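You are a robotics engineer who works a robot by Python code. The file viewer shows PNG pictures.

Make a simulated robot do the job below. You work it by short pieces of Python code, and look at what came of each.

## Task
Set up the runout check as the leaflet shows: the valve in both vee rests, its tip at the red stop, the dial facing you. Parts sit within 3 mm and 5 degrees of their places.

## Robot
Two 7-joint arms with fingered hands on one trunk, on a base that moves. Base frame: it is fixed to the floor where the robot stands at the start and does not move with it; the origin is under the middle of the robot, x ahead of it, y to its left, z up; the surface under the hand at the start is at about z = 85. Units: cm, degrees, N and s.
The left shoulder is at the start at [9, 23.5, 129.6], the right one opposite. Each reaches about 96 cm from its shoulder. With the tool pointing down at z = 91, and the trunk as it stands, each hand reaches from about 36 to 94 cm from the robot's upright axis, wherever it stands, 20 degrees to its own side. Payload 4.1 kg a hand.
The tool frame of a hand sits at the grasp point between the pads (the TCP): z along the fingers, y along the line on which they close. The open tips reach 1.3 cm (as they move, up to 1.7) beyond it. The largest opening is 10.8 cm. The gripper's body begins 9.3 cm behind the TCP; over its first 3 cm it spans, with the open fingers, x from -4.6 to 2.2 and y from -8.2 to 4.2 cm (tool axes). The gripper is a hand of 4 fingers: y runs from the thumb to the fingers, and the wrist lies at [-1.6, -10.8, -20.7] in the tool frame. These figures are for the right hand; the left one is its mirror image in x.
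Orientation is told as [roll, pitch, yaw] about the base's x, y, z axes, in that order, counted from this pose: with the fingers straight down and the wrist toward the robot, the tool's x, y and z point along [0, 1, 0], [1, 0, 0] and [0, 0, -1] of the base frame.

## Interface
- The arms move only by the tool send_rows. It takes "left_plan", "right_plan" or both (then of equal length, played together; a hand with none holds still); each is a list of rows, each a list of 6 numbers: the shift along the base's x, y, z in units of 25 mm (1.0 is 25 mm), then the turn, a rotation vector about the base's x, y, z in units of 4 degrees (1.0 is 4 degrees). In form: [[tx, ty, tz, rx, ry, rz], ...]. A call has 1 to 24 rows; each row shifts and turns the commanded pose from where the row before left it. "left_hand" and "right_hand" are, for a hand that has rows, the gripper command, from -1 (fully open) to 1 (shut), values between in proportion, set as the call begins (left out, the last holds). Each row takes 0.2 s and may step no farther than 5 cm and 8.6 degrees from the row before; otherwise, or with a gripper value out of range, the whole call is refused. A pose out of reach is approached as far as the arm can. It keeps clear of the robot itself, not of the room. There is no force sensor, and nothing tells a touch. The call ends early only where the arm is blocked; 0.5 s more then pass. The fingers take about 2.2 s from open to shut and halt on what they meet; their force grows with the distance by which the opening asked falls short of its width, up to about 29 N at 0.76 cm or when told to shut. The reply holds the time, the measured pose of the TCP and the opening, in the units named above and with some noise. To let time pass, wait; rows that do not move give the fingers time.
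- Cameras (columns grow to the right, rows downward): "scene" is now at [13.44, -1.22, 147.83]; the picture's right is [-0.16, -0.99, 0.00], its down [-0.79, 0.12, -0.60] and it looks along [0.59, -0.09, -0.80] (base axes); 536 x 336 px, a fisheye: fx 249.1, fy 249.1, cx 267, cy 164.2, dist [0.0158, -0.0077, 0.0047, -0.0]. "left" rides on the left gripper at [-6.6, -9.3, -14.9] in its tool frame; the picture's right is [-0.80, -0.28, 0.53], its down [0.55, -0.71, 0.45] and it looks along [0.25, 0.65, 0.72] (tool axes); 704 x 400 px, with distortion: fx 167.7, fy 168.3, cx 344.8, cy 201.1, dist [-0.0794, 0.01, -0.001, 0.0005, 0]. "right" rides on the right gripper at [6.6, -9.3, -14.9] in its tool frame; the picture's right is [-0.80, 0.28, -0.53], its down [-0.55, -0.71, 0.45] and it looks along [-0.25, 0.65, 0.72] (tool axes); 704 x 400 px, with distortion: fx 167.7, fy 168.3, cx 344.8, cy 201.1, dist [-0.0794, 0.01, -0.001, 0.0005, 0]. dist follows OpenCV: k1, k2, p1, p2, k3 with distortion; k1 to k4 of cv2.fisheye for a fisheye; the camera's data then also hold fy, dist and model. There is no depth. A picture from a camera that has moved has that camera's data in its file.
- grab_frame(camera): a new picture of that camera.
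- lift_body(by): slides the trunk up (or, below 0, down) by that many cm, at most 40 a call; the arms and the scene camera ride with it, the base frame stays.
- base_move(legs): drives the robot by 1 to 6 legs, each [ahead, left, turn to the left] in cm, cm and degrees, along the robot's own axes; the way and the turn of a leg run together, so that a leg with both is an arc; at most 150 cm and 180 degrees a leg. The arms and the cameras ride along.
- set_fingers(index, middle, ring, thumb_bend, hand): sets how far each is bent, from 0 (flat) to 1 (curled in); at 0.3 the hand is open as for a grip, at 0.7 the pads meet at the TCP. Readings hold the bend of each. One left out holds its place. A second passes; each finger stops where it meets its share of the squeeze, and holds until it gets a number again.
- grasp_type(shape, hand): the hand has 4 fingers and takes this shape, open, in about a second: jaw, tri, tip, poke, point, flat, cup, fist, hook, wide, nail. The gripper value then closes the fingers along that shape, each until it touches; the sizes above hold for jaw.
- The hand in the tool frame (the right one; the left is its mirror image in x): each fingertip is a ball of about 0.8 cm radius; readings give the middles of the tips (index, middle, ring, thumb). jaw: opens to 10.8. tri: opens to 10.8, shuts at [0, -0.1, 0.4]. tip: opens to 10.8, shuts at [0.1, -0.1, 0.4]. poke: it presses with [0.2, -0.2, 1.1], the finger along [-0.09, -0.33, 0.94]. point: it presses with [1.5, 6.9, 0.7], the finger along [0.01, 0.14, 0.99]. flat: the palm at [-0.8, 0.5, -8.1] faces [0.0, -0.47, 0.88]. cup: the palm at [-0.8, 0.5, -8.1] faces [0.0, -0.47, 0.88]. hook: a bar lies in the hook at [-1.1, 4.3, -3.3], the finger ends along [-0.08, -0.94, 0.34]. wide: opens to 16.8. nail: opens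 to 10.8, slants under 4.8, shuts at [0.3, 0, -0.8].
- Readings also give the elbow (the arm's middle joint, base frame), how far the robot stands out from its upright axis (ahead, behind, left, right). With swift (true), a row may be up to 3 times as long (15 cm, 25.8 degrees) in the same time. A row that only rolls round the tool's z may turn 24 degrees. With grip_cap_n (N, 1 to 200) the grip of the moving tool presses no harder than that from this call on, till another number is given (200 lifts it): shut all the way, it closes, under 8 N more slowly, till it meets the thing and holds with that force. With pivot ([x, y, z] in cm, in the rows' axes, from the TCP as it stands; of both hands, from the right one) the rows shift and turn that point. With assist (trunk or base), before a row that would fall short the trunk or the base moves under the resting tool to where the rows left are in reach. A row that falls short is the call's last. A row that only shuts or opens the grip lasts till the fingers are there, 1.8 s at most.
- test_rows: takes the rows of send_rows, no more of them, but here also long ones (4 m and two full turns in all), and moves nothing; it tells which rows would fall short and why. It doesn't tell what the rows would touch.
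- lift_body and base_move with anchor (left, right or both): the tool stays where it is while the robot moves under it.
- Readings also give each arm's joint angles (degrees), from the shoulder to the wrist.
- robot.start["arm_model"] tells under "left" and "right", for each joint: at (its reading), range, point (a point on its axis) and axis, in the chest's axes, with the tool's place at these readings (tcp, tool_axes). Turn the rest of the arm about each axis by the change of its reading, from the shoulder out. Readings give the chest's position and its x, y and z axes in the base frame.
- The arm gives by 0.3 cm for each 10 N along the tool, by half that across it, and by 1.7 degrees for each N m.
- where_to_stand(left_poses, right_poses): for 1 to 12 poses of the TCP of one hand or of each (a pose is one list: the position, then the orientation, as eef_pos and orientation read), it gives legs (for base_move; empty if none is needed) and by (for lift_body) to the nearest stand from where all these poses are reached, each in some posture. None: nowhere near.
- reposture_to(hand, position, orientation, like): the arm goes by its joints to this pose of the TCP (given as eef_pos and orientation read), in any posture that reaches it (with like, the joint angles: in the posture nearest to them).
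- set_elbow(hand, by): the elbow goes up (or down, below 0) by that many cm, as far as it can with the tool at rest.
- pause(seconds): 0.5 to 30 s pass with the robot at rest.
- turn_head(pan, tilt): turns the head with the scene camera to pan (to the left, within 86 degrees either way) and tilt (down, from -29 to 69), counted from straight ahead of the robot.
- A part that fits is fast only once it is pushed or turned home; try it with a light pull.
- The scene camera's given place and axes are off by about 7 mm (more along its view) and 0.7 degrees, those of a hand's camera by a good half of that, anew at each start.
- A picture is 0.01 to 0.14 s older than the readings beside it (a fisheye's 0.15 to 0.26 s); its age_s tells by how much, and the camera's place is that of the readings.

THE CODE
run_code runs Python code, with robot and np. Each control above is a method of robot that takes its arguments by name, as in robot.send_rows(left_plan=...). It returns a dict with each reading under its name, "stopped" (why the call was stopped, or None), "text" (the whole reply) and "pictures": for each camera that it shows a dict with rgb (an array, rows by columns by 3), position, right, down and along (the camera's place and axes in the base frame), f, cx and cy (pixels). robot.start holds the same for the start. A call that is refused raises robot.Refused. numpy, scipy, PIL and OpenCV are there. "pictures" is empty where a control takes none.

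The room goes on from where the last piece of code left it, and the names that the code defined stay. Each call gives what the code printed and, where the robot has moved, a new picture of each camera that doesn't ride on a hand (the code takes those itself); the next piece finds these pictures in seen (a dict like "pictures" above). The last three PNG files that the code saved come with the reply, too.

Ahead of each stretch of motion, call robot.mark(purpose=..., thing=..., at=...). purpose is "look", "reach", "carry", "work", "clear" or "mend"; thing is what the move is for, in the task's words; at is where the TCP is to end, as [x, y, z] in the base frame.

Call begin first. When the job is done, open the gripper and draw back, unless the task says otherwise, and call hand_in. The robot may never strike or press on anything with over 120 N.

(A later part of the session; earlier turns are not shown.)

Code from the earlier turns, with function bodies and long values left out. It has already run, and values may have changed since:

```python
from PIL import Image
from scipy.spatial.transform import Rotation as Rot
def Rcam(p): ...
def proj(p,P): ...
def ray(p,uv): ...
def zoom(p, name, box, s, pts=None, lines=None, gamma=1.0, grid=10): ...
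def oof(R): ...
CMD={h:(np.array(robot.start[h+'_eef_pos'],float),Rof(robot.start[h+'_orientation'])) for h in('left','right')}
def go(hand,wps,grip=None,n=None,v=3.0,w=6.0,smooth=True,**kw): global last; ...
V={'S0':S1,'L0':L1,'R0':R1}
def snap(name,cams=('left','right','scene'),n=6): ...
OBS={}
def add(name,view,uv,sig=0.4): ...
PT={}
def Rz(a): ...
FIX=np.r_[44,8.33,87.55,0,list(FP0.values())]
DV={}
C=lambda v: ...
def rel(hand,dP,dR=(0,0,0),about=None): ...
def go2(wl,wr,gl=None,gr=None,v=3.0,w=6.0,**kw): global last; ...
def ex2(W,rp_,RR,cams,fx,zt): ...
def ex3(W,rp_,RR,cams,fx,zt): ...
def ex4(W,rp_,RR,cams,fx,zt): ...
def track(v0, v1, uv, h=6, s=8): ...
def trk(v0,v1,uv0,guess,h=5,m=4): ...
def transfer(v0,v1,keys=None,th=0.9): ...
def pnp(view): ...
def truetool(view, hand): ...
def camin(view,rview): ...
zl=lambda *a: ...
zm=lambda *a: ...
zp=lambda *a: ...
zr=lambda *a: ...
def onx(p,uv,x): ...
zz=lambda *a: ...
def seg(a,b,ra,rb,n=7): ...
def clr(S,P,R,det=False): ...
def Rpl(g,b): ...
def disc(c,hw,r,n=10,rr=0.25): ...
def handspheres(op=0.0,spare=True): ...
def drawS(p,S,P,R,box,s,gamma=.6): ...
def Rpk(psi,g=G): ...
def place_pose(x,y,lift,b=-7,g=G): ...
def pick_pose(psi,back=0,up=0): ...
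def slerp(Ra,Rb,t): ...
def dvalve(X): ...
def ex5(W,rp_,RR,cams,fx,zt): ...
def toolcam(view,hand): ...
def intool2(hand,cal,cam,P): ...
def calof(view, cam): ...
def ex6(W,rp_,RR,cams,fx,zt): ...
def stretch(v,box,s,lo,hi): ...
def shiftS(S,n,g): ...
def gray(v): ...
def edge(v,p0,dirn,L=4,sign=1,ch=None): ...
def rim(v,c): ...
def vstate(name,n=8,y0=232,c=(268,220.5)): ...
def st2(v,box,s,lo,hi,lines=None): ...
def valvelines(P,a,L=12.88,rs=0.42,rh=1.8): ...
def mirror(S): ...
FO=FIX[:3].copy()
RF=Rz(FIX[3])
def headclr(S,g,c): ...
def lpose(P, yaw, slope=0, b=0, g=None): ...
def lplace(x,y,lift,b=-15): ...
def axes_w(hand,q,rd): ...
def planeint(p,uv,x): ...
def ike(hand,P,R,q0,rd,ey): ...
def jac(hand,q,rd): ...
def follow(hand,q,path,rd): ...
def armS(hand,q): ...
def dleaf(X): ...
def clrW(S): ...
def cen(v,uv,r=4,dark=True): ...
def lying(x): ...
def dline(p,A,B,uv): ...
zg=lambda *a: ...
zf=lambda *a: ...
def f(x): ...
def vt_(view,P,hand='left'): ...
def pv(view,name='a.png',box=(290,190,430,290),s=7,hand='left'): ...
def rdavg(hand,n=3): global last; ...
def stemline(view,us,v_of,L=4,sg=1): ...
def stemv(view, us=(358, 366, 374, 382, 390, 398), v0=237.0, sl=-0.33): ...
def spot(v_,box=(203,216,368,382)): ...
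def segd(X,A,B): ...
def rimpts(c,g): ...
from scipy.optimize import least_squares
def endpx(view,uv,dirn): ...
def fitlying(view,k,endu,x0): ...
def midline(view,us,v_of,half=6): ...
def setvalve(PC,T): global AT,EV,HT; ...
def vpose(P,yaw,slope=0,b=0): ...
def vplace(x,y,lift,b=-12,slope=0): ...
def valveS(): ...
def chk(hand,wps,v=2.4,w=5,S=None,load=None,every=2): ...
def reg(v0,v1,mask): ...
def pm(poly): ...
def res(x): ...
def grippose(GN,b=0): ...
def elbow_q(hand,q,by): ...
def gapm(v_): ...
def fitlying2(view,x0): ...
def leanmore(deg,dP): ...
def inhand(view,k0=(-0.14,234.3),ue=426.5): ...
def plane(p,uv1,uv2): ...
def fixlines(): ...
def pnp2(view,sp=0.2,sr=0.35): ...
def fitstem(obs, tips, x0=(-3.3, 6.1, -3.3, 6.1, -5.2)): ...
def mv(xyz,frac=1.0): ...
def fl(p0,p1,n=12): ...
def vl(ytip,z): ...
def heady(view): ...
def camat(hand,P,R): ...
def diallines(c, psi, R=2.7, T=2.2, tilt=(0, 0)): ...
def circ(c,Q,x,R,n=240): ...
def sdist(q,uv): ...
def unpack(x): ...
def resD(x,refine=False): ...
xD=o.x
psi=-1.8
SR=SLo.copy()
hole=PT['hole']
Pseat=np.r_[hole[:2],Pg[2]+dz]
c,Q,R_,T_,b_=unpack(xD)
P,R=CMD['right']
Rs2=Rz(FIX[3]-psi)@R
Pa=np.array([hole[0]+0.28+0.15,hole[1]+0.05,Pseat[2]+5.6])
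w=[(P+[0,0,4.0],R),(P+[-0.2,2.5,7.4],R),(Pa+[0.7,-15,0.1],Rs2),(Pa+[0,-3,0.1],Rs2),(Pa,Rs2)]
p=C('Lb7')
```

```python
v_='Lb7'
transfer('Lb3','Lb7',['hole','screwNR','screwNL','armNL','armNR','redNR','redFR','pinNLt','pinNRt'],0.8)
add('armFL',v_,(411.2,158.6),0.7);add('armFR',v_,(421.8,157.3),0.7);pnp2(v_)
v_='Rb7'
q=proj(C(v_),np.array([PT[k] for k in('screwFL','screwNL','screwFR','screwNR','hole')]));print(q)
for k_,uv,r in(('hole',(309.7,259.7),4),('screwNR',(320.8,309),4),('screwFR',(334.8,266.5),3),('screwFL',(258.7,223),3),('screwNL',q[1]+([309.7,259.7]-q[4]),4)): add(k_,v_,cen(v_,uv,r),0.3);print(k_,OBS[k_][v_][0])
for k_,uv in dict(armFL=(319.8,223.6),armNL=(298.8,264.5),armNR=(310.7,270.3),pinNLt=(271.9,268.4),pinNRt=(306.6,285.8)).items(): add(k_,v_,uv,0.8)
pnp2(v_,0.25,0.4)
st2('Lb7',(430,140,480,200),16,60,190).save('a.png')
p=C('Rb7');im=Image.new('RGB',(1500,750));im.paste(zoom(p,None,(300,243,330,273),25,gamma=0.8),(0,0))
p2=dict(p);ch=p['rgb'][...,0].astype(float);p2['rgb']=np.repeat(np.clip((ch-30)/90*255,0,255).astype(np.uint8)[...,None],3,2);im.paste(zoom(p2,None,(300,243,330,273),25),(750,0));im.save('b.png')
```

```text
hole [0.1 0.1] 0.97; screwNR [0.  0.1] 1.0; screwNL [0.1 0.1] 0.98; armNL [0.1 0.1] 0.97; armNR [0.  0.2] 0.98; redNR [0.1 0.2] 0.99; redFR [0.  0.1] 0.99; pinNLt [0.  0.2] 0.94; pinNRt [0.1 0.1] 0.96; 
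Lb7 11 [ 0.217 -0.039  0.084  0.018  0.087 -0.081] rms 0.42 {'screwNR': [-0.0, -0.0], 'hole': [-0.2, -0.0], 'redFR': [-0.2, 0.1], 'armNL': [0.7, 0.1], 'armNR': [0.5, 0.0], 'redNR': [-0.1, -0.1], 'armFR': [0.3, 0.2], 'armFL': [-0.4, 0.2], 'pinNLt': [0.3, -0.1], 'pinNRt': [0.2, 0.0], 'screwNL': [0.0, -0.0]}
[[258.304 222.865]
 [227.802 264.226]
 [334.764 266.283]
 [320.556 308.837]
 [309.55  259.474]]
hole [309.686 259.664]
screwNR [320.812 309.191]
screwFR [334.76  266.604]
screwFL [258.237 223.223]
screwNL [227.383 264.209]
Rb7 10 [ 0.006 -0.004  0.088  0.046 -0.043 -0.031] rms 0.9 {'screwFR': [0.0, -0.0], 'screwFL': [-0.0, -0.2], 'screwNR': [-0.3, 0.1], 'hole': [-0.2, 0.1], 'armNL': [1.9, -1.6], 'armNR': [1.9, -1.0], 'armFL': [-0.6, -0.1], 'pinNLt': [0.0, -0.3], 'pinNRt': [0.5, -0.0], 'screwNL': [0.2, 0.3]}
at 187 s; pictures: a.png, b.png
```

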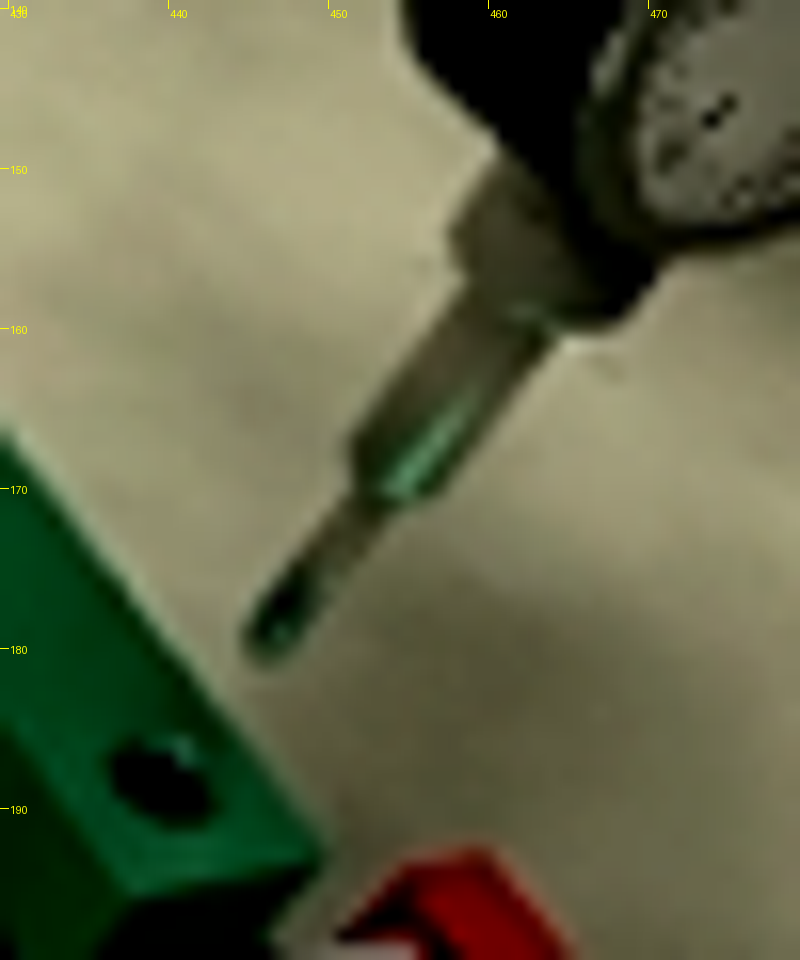

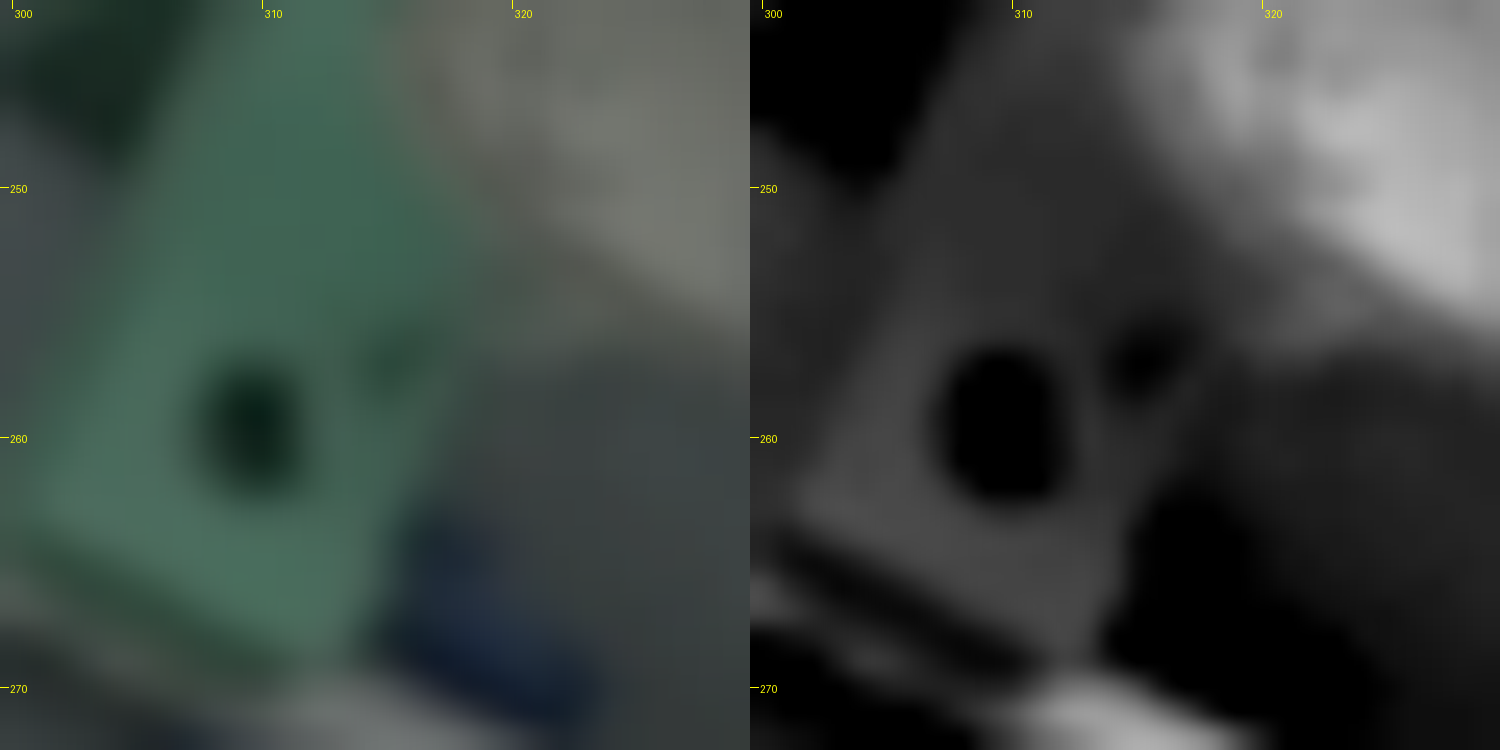

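```python
DO2={'Lb7':dict(back=[(454.8,137.6),(456,132),(469.5,112),(480.8,102),(489.5,97),(498.3,95.3)],mid=[(465.5,145.8),(471.4,135.1),(480.8,122),(492,111.4),(503.3,104.8)],front=[(474.5,155),(484.5,151.6),(492,147.3),(498.3,142)],
 sleeve=[(457.3,159.3),(455,162.2),(452.8,165),(462.3,163),(460,166),(457.8,168.8)],plung=[(449.8,172.3),(447.8,174.8),(452.6,174.2),(450.5,177)],tip=(446.3,179.2),slend=(454.2,168.7),colend=(462.6,156.6)),
 'Rb7':dict(back=[(323,227),(327,225.3),(333,224.5),(340,225.2),(348,228),(355,232.3)],mid=[(320,238),(326,237),(334,237.3),(342,239),(350,242.3)],front=[(314.8,243),(315.8,248),(319.5,252),(325,255.8)],tip=(315.0,257.2))}
def dpose(x): return FO+RF@x[:3],RF@Rot.from_euler('xyz',x[3:6],degrees=True).as_matrix()
def lined(p,A,B,uv,r):
    # signed distance (px) of uv from the outline of a cylinder A-B of radius r
    d=ray(p,uv);a=(B-A)/np.linalg.norm(B-A);n=np.cross(d,a);n/=np.linalg.norm(n);dist=(A-p['position'])@n
    q=proj(p,np.array([A,B]));t=(q[1]-q[0])/np.linalg.norm(q[1]-q[0]);nn=np.array([-t[1],t[0]]);nn*=np.sign(nn@(np.array(uv)-q[0]))
    return (abs(dist)-r)*168/np.linalg.norm(A-p['position']),nn
def resF(x,DOx,dims=None,refine=False):
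    c,Q=dpose(x);R,T,b,Rb,sx,h1,h2,h3,rs_,rp=x[6:] if dims is None else dims;r=[]
    for v_,o in DOx.items():
        p=C(v_);sg=0.35
        for k_,xx,rr,sign in(('back',T/2,R,1),('mid',-T/2+b,Rb,1),('front',-T/2,Rb,1)):
            if k_ not in o: continue
            q=proj(p,circ(c,Q,xx,rr))
            for i,uv in enumerate(o[k_]):
                d,n=sdist(q,np.array(uv,float));r.append(d/(sg*(2 if k_=='mid' else 1)))
                if refine and not(k_=='front' and v_[0]=='R'): o[k_][i]=edge(v_,uv,n,L=1.5,sign=-1 if k_=='mid' else 1)
        ax_=lambda h:c+Q@[sx,0,-h]
        for k_,A,B,rr in(('sleeve',ax_(h1),ax_(h2),rs_),('plung',ax_(h2),ax_(h3),rp)):
            for i,uv in enumerate(o.get(k_,[])):
                d,n=lined(p,A,B,uv,rr);r.append(d/0.25)
                if refine: o[k_][i]=edge(v_,uv,n,L=1.3,sign=1)
        for k_,h,s_ in(('tip',h3,0.4),('slend',h2,0.6),('colend',h1,0.8)):
            if k_ in o: r+=list((proj(p,ax_(h))[0]-o[k_])/s_)
    if dims is None: r+=[(R-2.68)/0.1,sx/0.15,(Rb-R-0.05)/0.1]
    return np.array(r)
x0=np.r_[0,0,18.4,0,0,0, 2.68,1.8,0.2,2.72,0,3.8,5.6,7.6,0.4,0.2]
o=least_squares(resF,x0,args=(DO2,),loss='soft_l1');resF(o.x,DO2,refine=True);o=least_squares(resF,o.x,args=(DO2,),loss='soft_l1');xF=o.x
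cov=np.linalg.inv(o.jac.T@o.jac);print(xF,'\nsd',np.sqrt(np.diag(cov)),np.sqrt((o.fun**2).mean()))
def fulllines(x,dims):
    c,Q=dpose(x);R,T,b,Rb,sx,h1,h2,h3,rs_,rp=dims;th=np.linspace(0,2*np.pi,25)
    hc=lambda h,r:np.c_[sx+r*np.cos(th),r*np.sin(th),-h+0*th]@Q.T+c
    return [circ(c,Q,T/2,R,60),circ(c,Q,-T/2,Rb,60),hc(h1,0.75),hc(h2,rs_),hc(h3,rp),np.array([[sx,0,-h1],[sx,0,-h3]])@Q.T+c]
DIM=xF[6:].copy();c,Q=dpose(xF)
for h in DIM[5:8]: print(h,(c+Q@[DIM[4],0,-h]-FO)@RF)
Pt,Rt=truetool('Rb7','right');print('tool',(Pt-FO)@RF,oof(Rt),'dial in tool',(c-Pt)@Rt)
zoom(C('Lb7'),'a.png',(425,90,520,200),9,lines=fulllines(xF,DIM)+[fl([0,0,8.92],[0,0,15])],gamma=0.8)
zoom(C('Rb7'),'b.png',(295,215,365,275),13,lines=fulllines(xF,DIM)+[fl([0,0,8.92],[0,0,15])],gamma=0.8)
```

```text
[-0.003  0.066 18.314 -1.477 -0.154  4.074  2.681  1.845  0.16   2.771  0.085  3.823  5.709  7.625  0.389  0.199] 
sd [0.043 0.055 0.042 0.743 0.609 0.702 0.045 0.074 0.086 0.056 0.061 0.113 0.103 0.117 0.015 0.02 ] 0.76284657241382
3.823184974564589 [ 0.099 -0.026 14.492]
5.709433234498846 [ 0.107 -0.074 12.606]
7.625415951872795 [ 0.116 -0.123 10.691]
tool [ 0.474  0.161 19.078] [-0.117 -0.182  0.598] dial in tool [-0.093 -0.479  0.763]
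at 187 s; pictures: a.png, b.png
```

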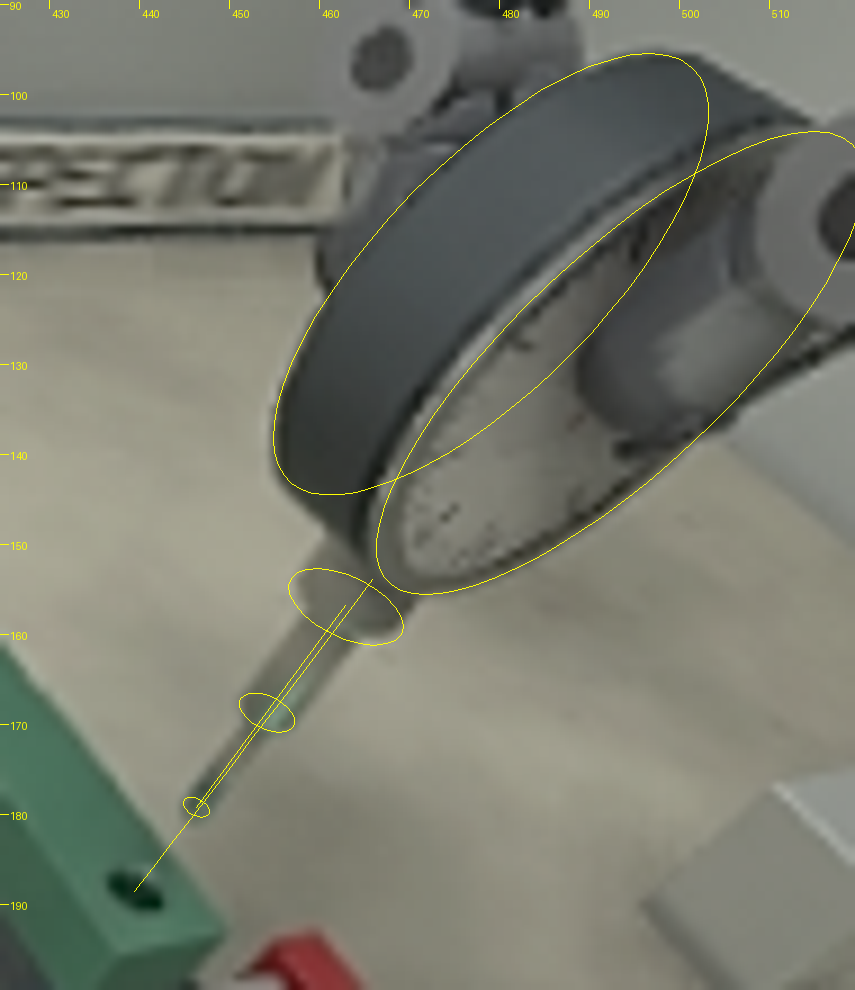

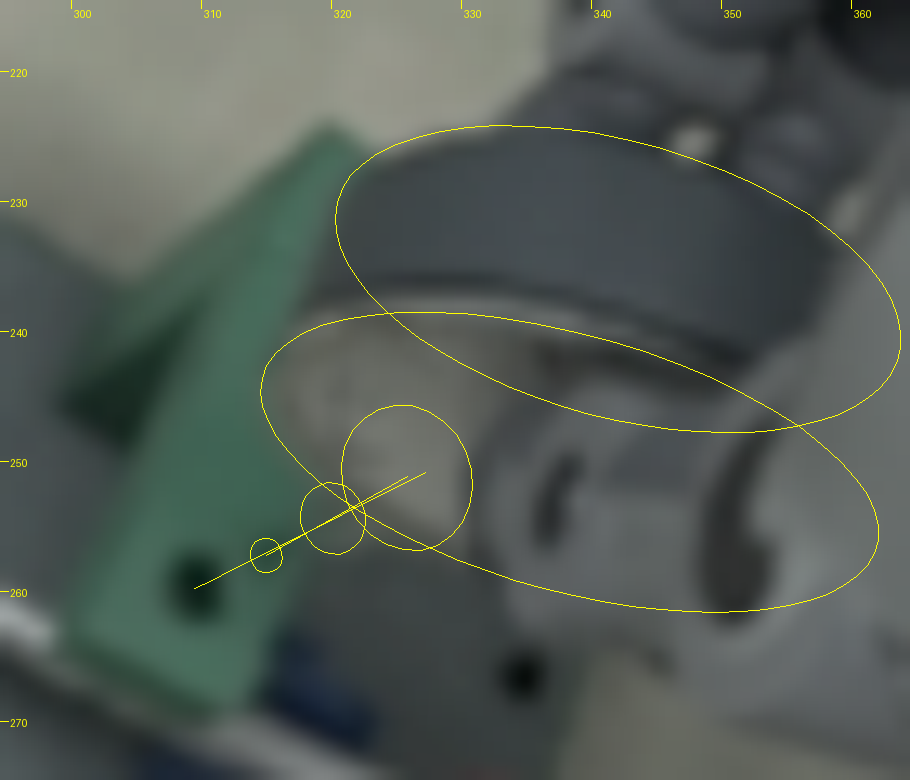

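```python
P,R=CMD['right'];sl=c+Q@[DIM[4],0,-DIM[6]];slC=sl+(P-Pt)
t=rel('right',RF@[-0.08,0.06,-1.4],RF@[1.0,0,-3.2],about=slC)
go('right',[t],n=4)
def lookdial(nm,prev,xprev,dz):
    snap(nm,('left','right'),10)
    for k_ in ('position','right','down','along'): V['L'+nm][k_]=V['Lb3'][k_]
    DV['L'+nm]=DV['Lb7']
    import io,contextlib
    with contextlib.redirect_stdout(io.StringIO()):
        transfer('Lb7','L'+nm,['screwNR','screwNL','armNL','armNR','redNR','redFR','pinNLt','pinNRt','armFL','armFR'],0.85)
        transfer('R'+prev,'R'+nm,['screwNR','screwNL','screwFL','screwFR','pinNLt','pinNRt'],0.85)
    print('left shift',np.mean([OBS[k]['L'+nm][0]-OBS[k]['Lb7'][0] for k in OBS if 'L'+nm in OBS[k]],0))
    pnp2('L'+nm);pnp2('R'+nm,0.25,0.4)
    # the dial rides with the right camera
    p0=C('R'+prev);p1=C('R'+nm);Rr=Rcam(p1)@Rcam(p0).T;c0,Q0=dpose(xprev);c1=p1['position']+Rr@(c0-p0['position']);Q1=Rr@Q0
    x1=np.r_[(c1-FO)@RF,Rot.from_matrix(RF.T@Q1).as_euler('xyz',degrees=True)];print('by right cam',x1,[(c1+Q1@[DIM[4],0,-h]-FO)@RF for h in DIM[6:8]])
    return x1
x1=lookdial('b8','b7',xF[:6],-1.4)
im=Image.new('RGB',(1500,900))
im.paste(st2('Lb8',(425,150,475,206),16,60,190,lines=fulllines(x1,DIM)+[fl([0,0,8.92],[0,0,15])]),(0,0))
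im.paste(zoom(C('Rb8'),None,(300,238,335,273),20,gamma=0.8,lines=fulllines(x1,DIM)[2:]+[fl([0,0,8.92],[0,0,15])]),(800,0));im.save('a.png')
```

```text
right t 188.1 pos [44.27, 8.54, 105.3] [0.7, 0.0, -2.9] cmd [ 44.374   8.182 105.475] [ 0.836 -0.09  -2.714] open 1.18 tips [[1.0, 1.09, 0.51], [-0.93, 1.17, 0.43], [-2.73, -0.4, -7.1], [0.03, -1.74, 0.18]] q [24.2, -1.7, -63.1, 115.3, -16.2, -113.4, 65.9] elb [23.38, -18.81, 106.84] chest [0.28, 0.13, 141.21] [-0.38, -0.22, 0.2]
left shift [-0.013  0.012]
Lb8 10 [ 0.256 -0.036  0.07   0.071  0.041 -0.003] rms 0.4 {'screwNR': [-0.0, -0.0], 'redFR': [-0.3, 0.1], 'armNL': [0.6, 0.1], 'armNR': [0.4, 0.0], 'redNR': [-0.2, -0.1], 'armFR': [0.1, 0.3], 'armFL': [-0.4, 0.3], 'pinNLt': [0.3, -0.1], 'pinNRt': [0.2, 0.0], 'screwNL': [-0.0, -0.1]}
Rb8 4 [-0.022  0.086  0.061  0.112 -0.132 -0.08 ] rms 0.39 {'screwFL': [-0.1, -0.2], 'screwNR': [-0.1, -0.0], 'pinNLt': [0.2, -0.4], 'screwNL': [0.1, 0.3]}
by right cam [-0.101 -0.088 16.806 -0.553 -0.084  0.702] [array([-0.008, -0.142, 11.097]), array([-0.005, -0.161,  9.181])]
at 188 s; pictures: scene, a.png
```

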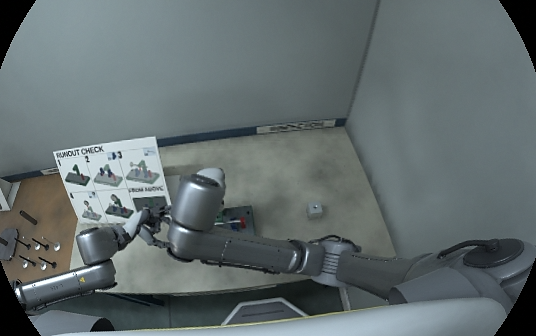

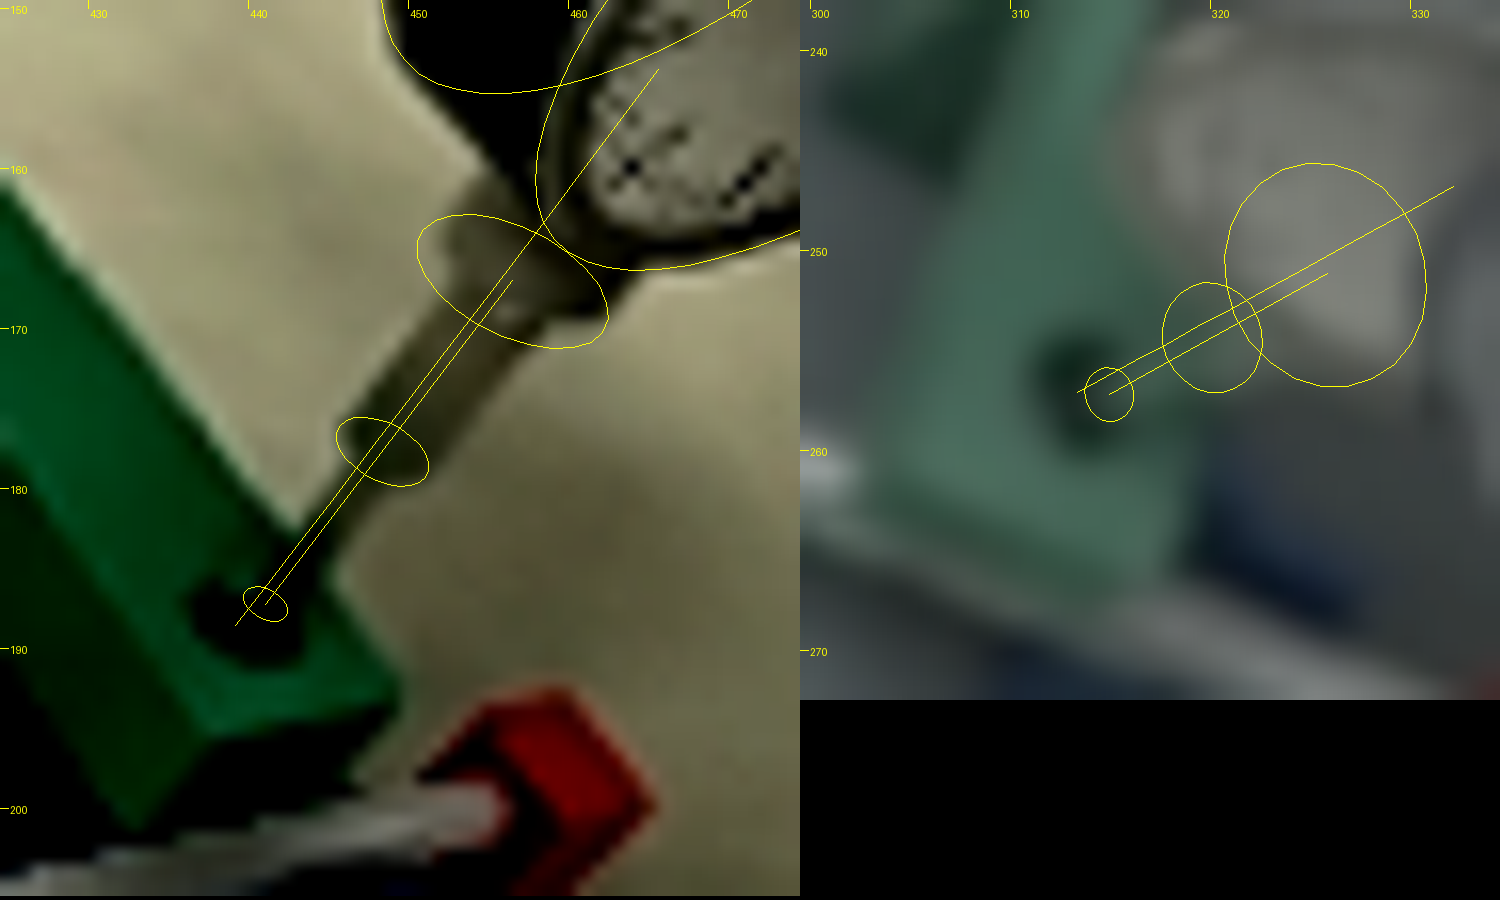

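```python
import copy
def movepts(o,v0,v1,x0,x1,dims):
    c0,Q0=dpose(x0);c1,Q1=dpose(x1);R,T,b,Rb,sx,h1,h2,h3,rs_,rp=dims;p0=C(v0);p1=C(v1);out={}
    mvp=lambda X:c1+Q1@Q0.T@(X-c0)
    for k_,xx,rr in(('back',T/2,R),('mid',-T/2+b,Rb),('front',-T/2,Rb)):
        if k_ not in o: continue
        X=circ(c0,Q0,xx,rr);q=proj(p0,X);out[k_]=[]
        for uv in o[k_]:
            i=np.linalg.norm(q-uv,axis=1).argmin();out[k_].append(np.array(uv)+proj(p1,mvp(X[i]))[0]-q[i])
    X=np.array([c0+Q0@[sx,0,-h] for h in np.linspace(h1,h3,60)]);q=proj(p0,X)
    for k_ in('sleeve','plung'):
        if k_ in o:
            out[k_]=[]
            for uv in o[k_]:
                i=np.linalg.norm(q-uv,axis=1).argmin();out[k_].append(np.array(uv)+proj(p1,mvp(X[i]))[0]-q[i])
    return out
def refit(nm,x1,drop=()):
    D={'L'+nm:movepts(DO2['Lb7'],'Lb7','L'+nm,xF[:6],x1,DIM),'R'+nm:copy.deepcopy(DO2['Rb7'])}
    for k_ in drop: D['L'+nm].pop(k_,None)
    x=x1.copy();Ronly=copy.deepcopy(D['R'+nm])
    for it in range(3):
        resF(x,D,DIM,refine=True);D['R'+nm].update(front=Ronly['front'])
        o=least_squares(resF,x,args=(D,DIM),loss='soft_l1');x=o.x
    c,Q=dpose(x);print('fit',x,np.sqrt((o.fun**2).mean()).round(2));print([np.round((c+Q@[DIM[4],0,-h]-FO)@RF,2) for h in DIM[5:8]]);return x,D
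x8,D8=refit('b8',x1,drop=('plung',))
st2('Lb8',(425,105,515,200),10,60,190,lines=fulllines(x8,DIM)+[fl([0,0,8.92],[0,0,15])]).save('a.png')
# hole centre as seen before the dial came
print(OBS['hole']['Lb3'],OBS['hole']['Lb7'],proj(C('Lb8'),PT['hole']))
```

```text
fit [-0.144 -0.087 16.883 -0.299 -0.099  0.839] 1.22
[array([-0.05, -0.11, 13.06]), array([-0.05, -0.12, 11.17]), array([-0.05, -0.13,  9.26])]
(array([439.452, 188.523]), 0.3) (array([439.577, 188.648]), 0.3) [[439.227 188.61 ]]
at 188 s; pictures: a.png
```

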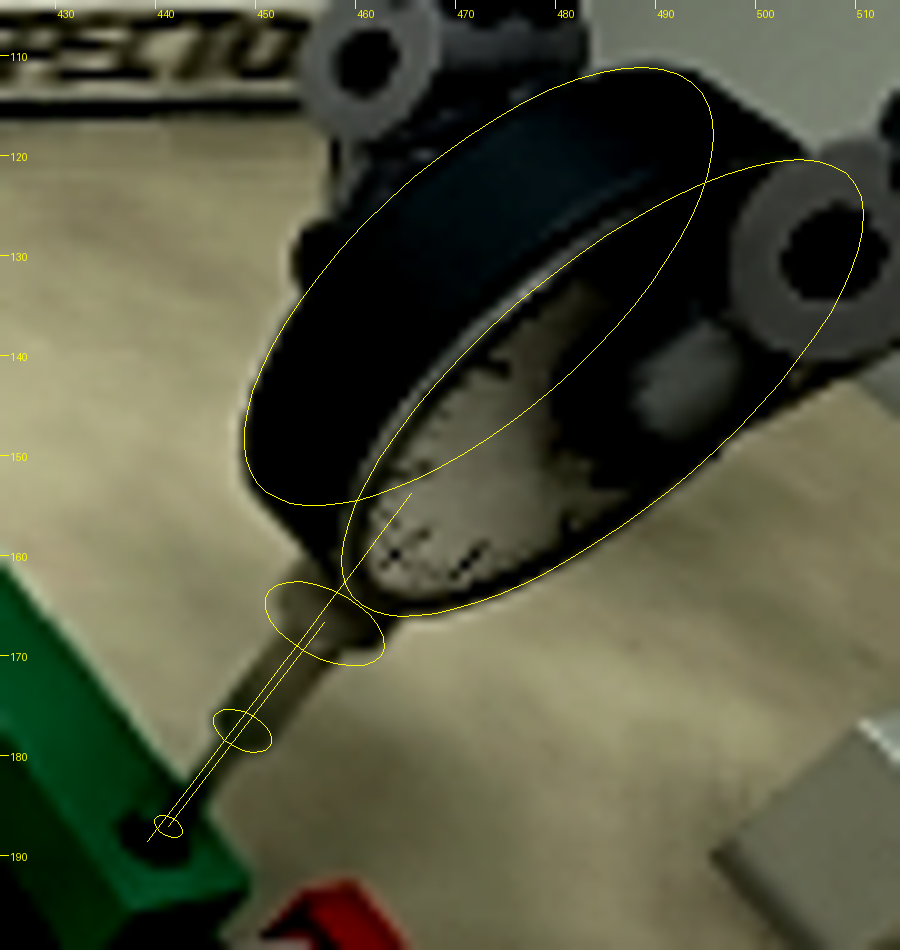

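```python
go('right',[rel('right',RF@[0.04,0.13,-0.25]),rel('right',RF@[0.04,0.13,-1.85])],n=4)
x1=lookdial('b9','b8',x8,0)
x9,D9=refit('b9',x1,drop=('plung',))
im=Image.new('RGB',(1500,900))
im.paste(zoom(C('Lb9'),None,(422,155,472,211),16,gamma=0.7,lines=fulllines(x9,DIM)[2:4]+[fl([0,0,8.92],[0,0,15])]),(0,0))
im.paste(zoom(C('Rb9'),None,(300,235,335,270),20,gamma=0.8,lines=fulllines(x9,DIM)[2:]+[fl([0,0,8.92],[0,0,15])]),(800,0));im.save('a.png')
zoom(C('Lb9'),'b.png',(422,165,462,205),22,gamma=0.6)
```

```text
right t 189.5 pos [44.4, 8.6, 103.66] [0.7, 0.0, -2.9] cmd [ 44.413   8.312 103.625] [ 0.836 -0.09  -2.714] open 1.18 tips [[1.0, 1.09, 0.51], [-0.93, 1.17, 0.43], [-2.73, -0.4, -7.1], [0.03, -1.74, 0.18]] q [23.6, -0.5, -64.2, 113.7, -16.0, -110.8, 67.7] elb [23.43, -19.45, 106.57] chest [0.32, 0.22, 141.2] [-0.38, -0.22, 0.2]
left shift [-0.013 -0.013]
Lb9 10 [ 0.257 -0.029  0.057  0.061  0.024 -0.029] rms 0.4 {'screwNR': [-0.1, -0.1], 'redFR': [-0.3, 0.1], 'armNL': [0.7, -0.1], 'armNR': [0.2, 0.1], 'redNR': [-0.2, -0.0], 'armFR': [0.2, 0.3], 'armFL': [-0.4, 0.2], 'pinNLt': [0.3, -0.1], 'pinNRt': [0.2, 0.0], 'screwNL': [-0.0, -0.0]}
Rb9 4 [-0.026  0.049  0.162  0.136 -0.071  0.04 ] rms 0.44 {'screwFL': [-0.1, -0.2], 'screwNR': [-0.2, 0.0], 'pinNLt': [0.3, -0.6], 'screwNL': [0.2, 0.2]}
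by right cam [-0.064  0.03  15.218 -0.223 -0.121  0.854] [array([0.033, 0.009, 9.509]), array([0.037, 0.002, 7.593])]
fit [-0.057  0.044 15.235 -0.388 -0.039  0.982] 1.3
[array([ 0.03,  0.02, 11.41]), array([0.03, 0.01, 9.53]), array([ 0.03, -0.01,  7.61])]
at 190 s; pictures: scene, a.png, b.png
```

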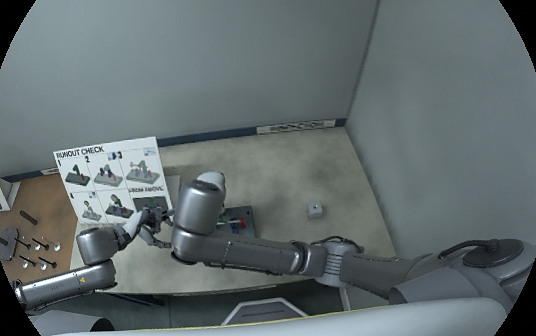

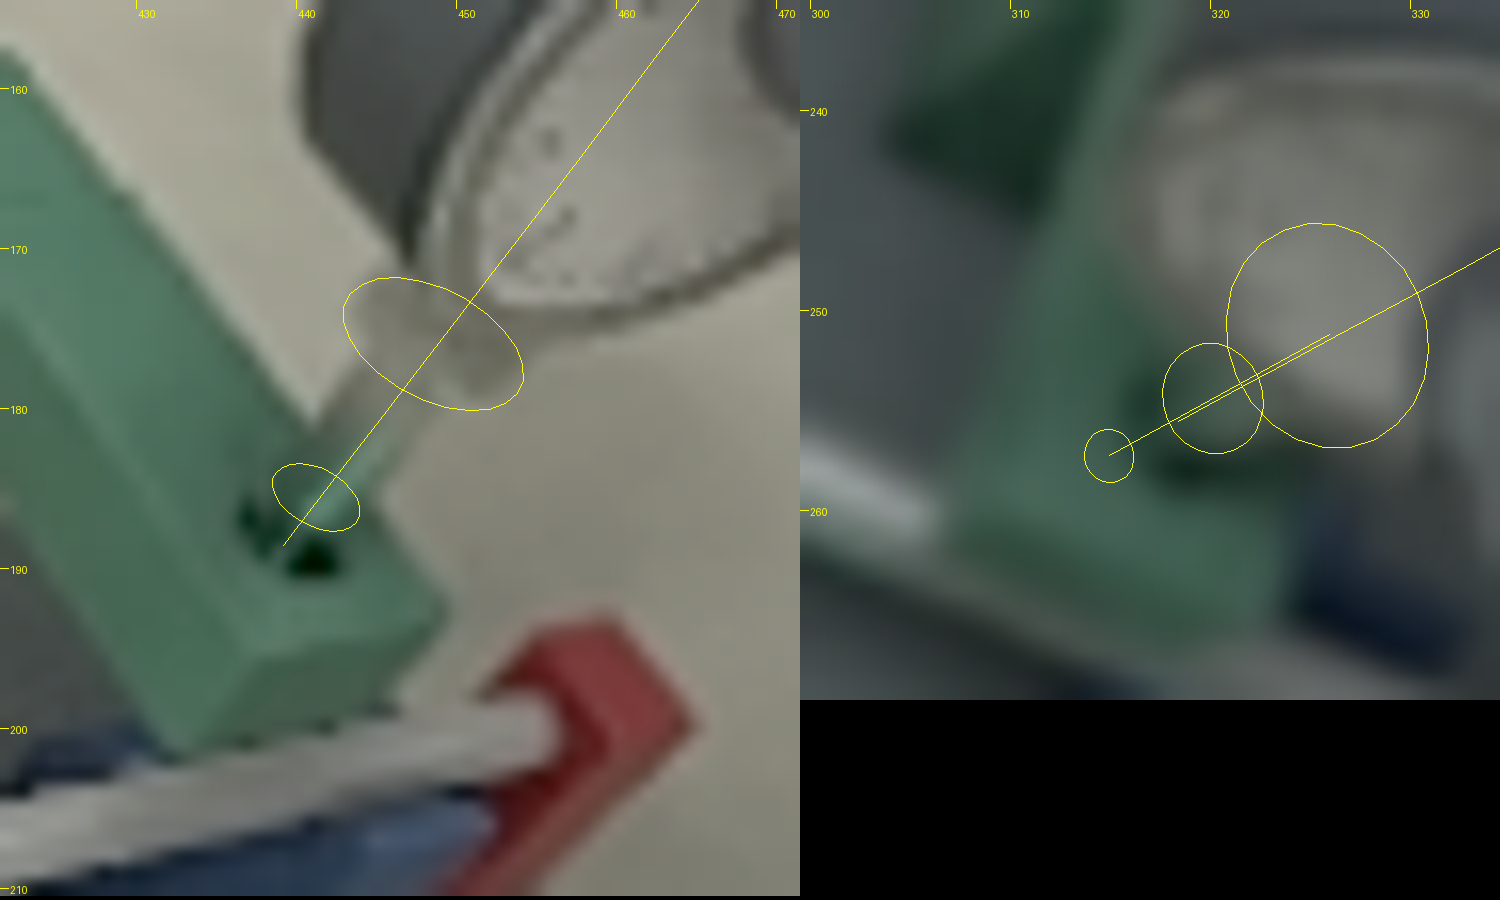

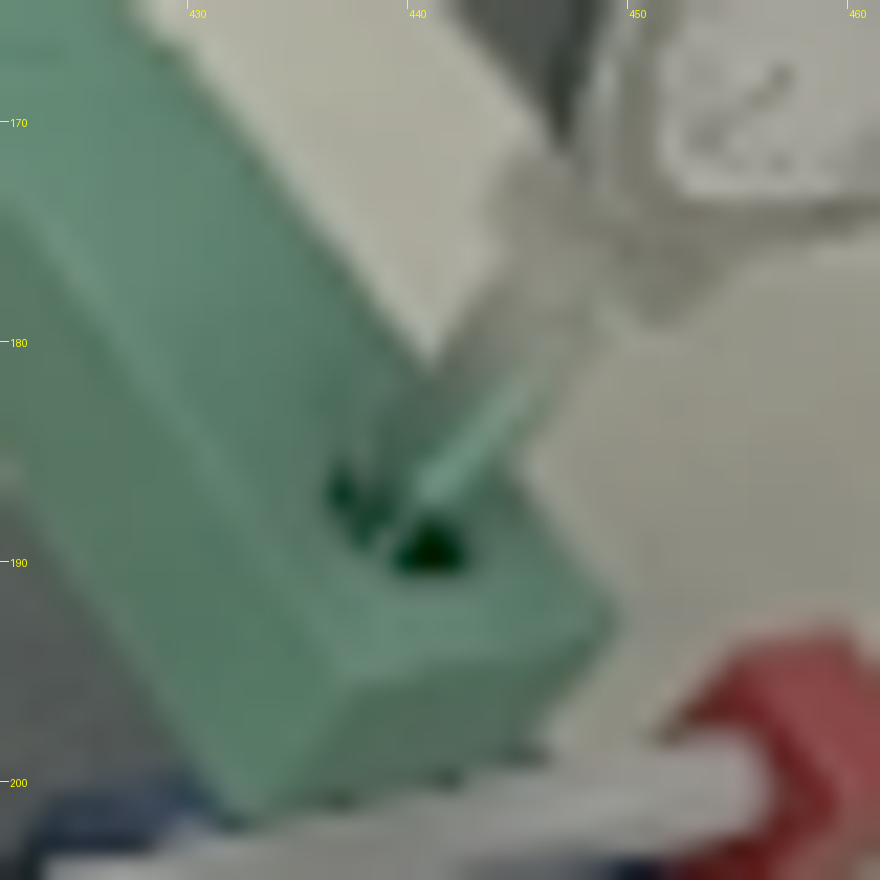

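```python
go('right',[rel('right',RF@[-0.02,0,-1.1])],n=4)
x1=lookdial('c1','b9',x9,0)
x10,D10=refit('c1',x1,drop=('plung','sleeve'))
zoom(C('Lc1'),'a.png',(410,130,500,220),11,gamma=0.7,lines=fulllines(x1,DIM))
```

```text
right t 191.0 pos [44.27, 8.54, 102.68] [0.7, 0.0, -2.9] cmd [ 44.393   8.312 102.525] [ 0.836 -0.09  -2.714] open 1.18 tips [[1.0, 1.09, 0.51], [-0.93, 1.17, 0.43], [-2.73, -0.4, -7.1], [0.03, -1.74, 0.18]] q [22.6, 0.1, -64.8, 112.9, -16.4, -109.1, 68.3] elb [22.52, -19.91, 106.41] chest [0.32, 0.22, 141.2] [-0.38, -0.22, 0.2]
left shift [-0.016 -0.016]
Lc1 8 [ 0.212 -0.027  0.099  0.037  0.107 -0.072] rms 0.34 {'screwNR': [-0.0, -0.0], 'redFR': [-0.2, 0.1], 'redNR': [-0.1, -0.0], 'armFR': [0.3, 0.2], 'armFL': [-0.2, 0.2], 'pinNLt': [0.3, -0.1], 'pinNRt': [0.2, 0.0], 'screwNL': [0.0, -0.0]}
Rc1 4 [-0.055  0.113  0.097  0.106 -0.176 -0.01 ] rms 0.48 {'screwFL': [-0.1, -0.2], 'screwNR': [-0.2, 0.0], 'pinNLt': [0.3, -0.5], 'screwNL': [0.2, 0.3]}
by right cam [-0.139 -0.058 14.091 -0.268  0.107  0.956] [array([-0.065, -0.083,  8.381]), array([-0.068, -0.092,  6.465])]
fit [-0.138 -0.077 14.046 -0.221  0.017  0.658] 1.6
[array([-0.05, -0.09, 10.22]), array([-0.05, -0.1 ,  8.34]), array([-0.06, -0.11,  6.42])]
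at 191 s; pictures: scene, a.png
```

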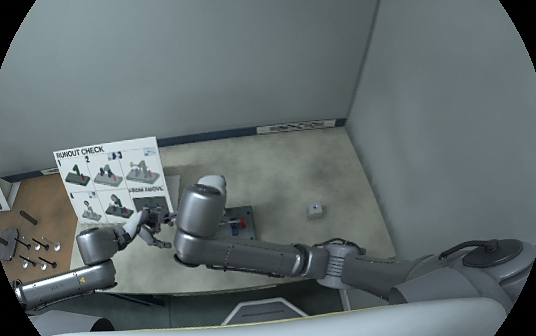

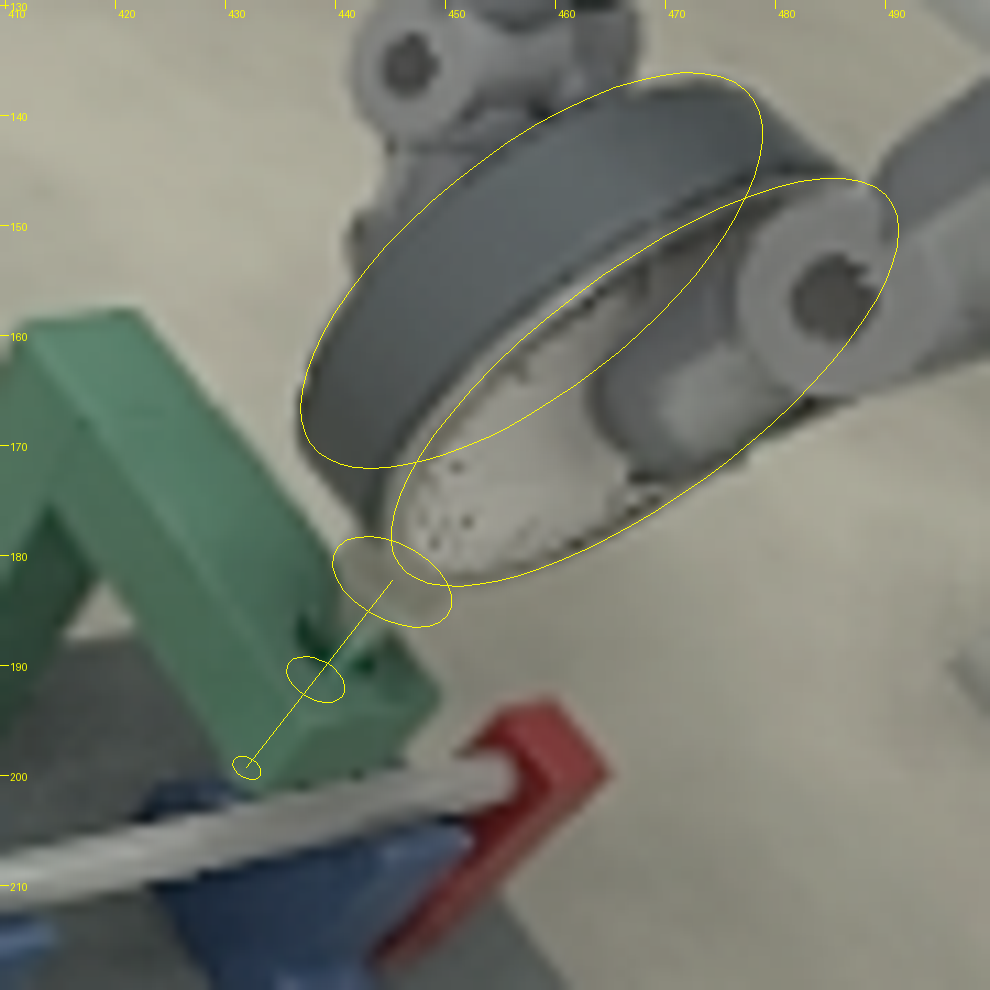

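```python
go('right',[rel('right',RF@[0.04,0.06,-1.42])],n=5)
x1=lookdial('c2','c1',x10,0)
x11,D11=refit('c2',x1,drop=('plung','sleeve'))
zoom(C('Lc2'),'a.png',(400,135,490,225),11,gamma=0.7,lines=fulllines(x1,DIM)[:3])
zoom(C('Lc2'),'b.png',(415,170,460,215),20,gamma=0.7)
```

```text
right t 192.5 pos [44.3, 8.76, 101.38] [0.7, -0.1, -2.9] cmd [ 44.433   8.372 101.105] [ 0.836 -0.09  -2.714] open 1.25 tips [[1.0, 0.95, 0.48], [-0.93, 1.17, 0.43], [-2.73, -0.4, -7.1], [-0.06, -1.75, 0.19]] q [21.9, 0.4, -65.2, 111.2, -16.7, -107.0, 69.0] elb [22.5, -20.41, 105.77] chest [0.31, 0.21, 141.21] [-0.38, -0.22, 0.2]
left shift [-0.188 -0.141]
Lc2 8 [ 0.234 -0.012  0.09   0.038  0.109 -0.051] rms 0.35 {'screwNR': [-0.0, -0.0], 'redFR': [-0.2, 0.1], 'redNR': [0.0, -0.0], 'armFR': [0.4, 0.2], 'armFL': [-0.2, 0.2], 'pinNLt': [0.3, -0.0], 'pinNRt': [0.2, -0.1], 'screwNL': [0.0, -0.0]}
Rc2 4 [ 0.041  0.092  0.193  0.127 -0.022 -0.018] rms 0.55 {'screwFL': [-0.2, -0.2], 'screwNR': [-0.2, 0.1], 'pinNLt': [0.6, -0.6], 'screwNL': [0.3, 0.2]}
by right cam [-0.062  0.107 12.754 -0.275 -0.125  0.684] [array([0.035, 0.081, 7.045]), array([0.04 , 0.072, 5.129])]
Traceback (most recent call last):
  File "code146", line 3, in <module>
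    x11,D11=refit('c2',x1,drop=('plung','sleeve'))
            ~~~~~^^^^^^^^^^^^^^^^^^^^^^^^^^^^^^^^^
  File "code143", line 23, in refit
    o=least_squares(resF,x,args=(D,DIM),loss='soft_l1');x=o.x
ValueError: Residuals are not finite in the initial point.
at 192 s; pictures: scene
```

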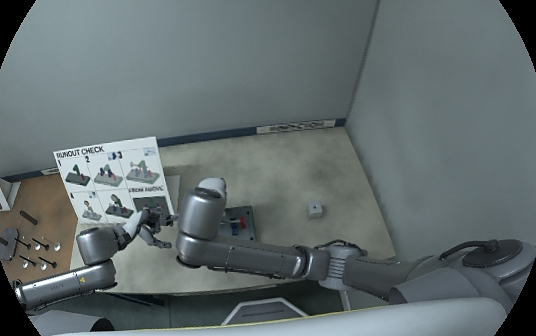

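```python
zoom(C('Lc2'),'a.png',(400,135,490,225),11,gamma=0.7,lines=fulllines(x1,DIM)[:3])
zoom(C('Lc2'),'b.png',(415,170,460,215),20,gamma=0.7)
zoom(C('Rc2'),'c.png',(260,200,380,315),8,gamma=0.8)
```

```text
at 192 s; pictures: a.png, b.png, c.png
```

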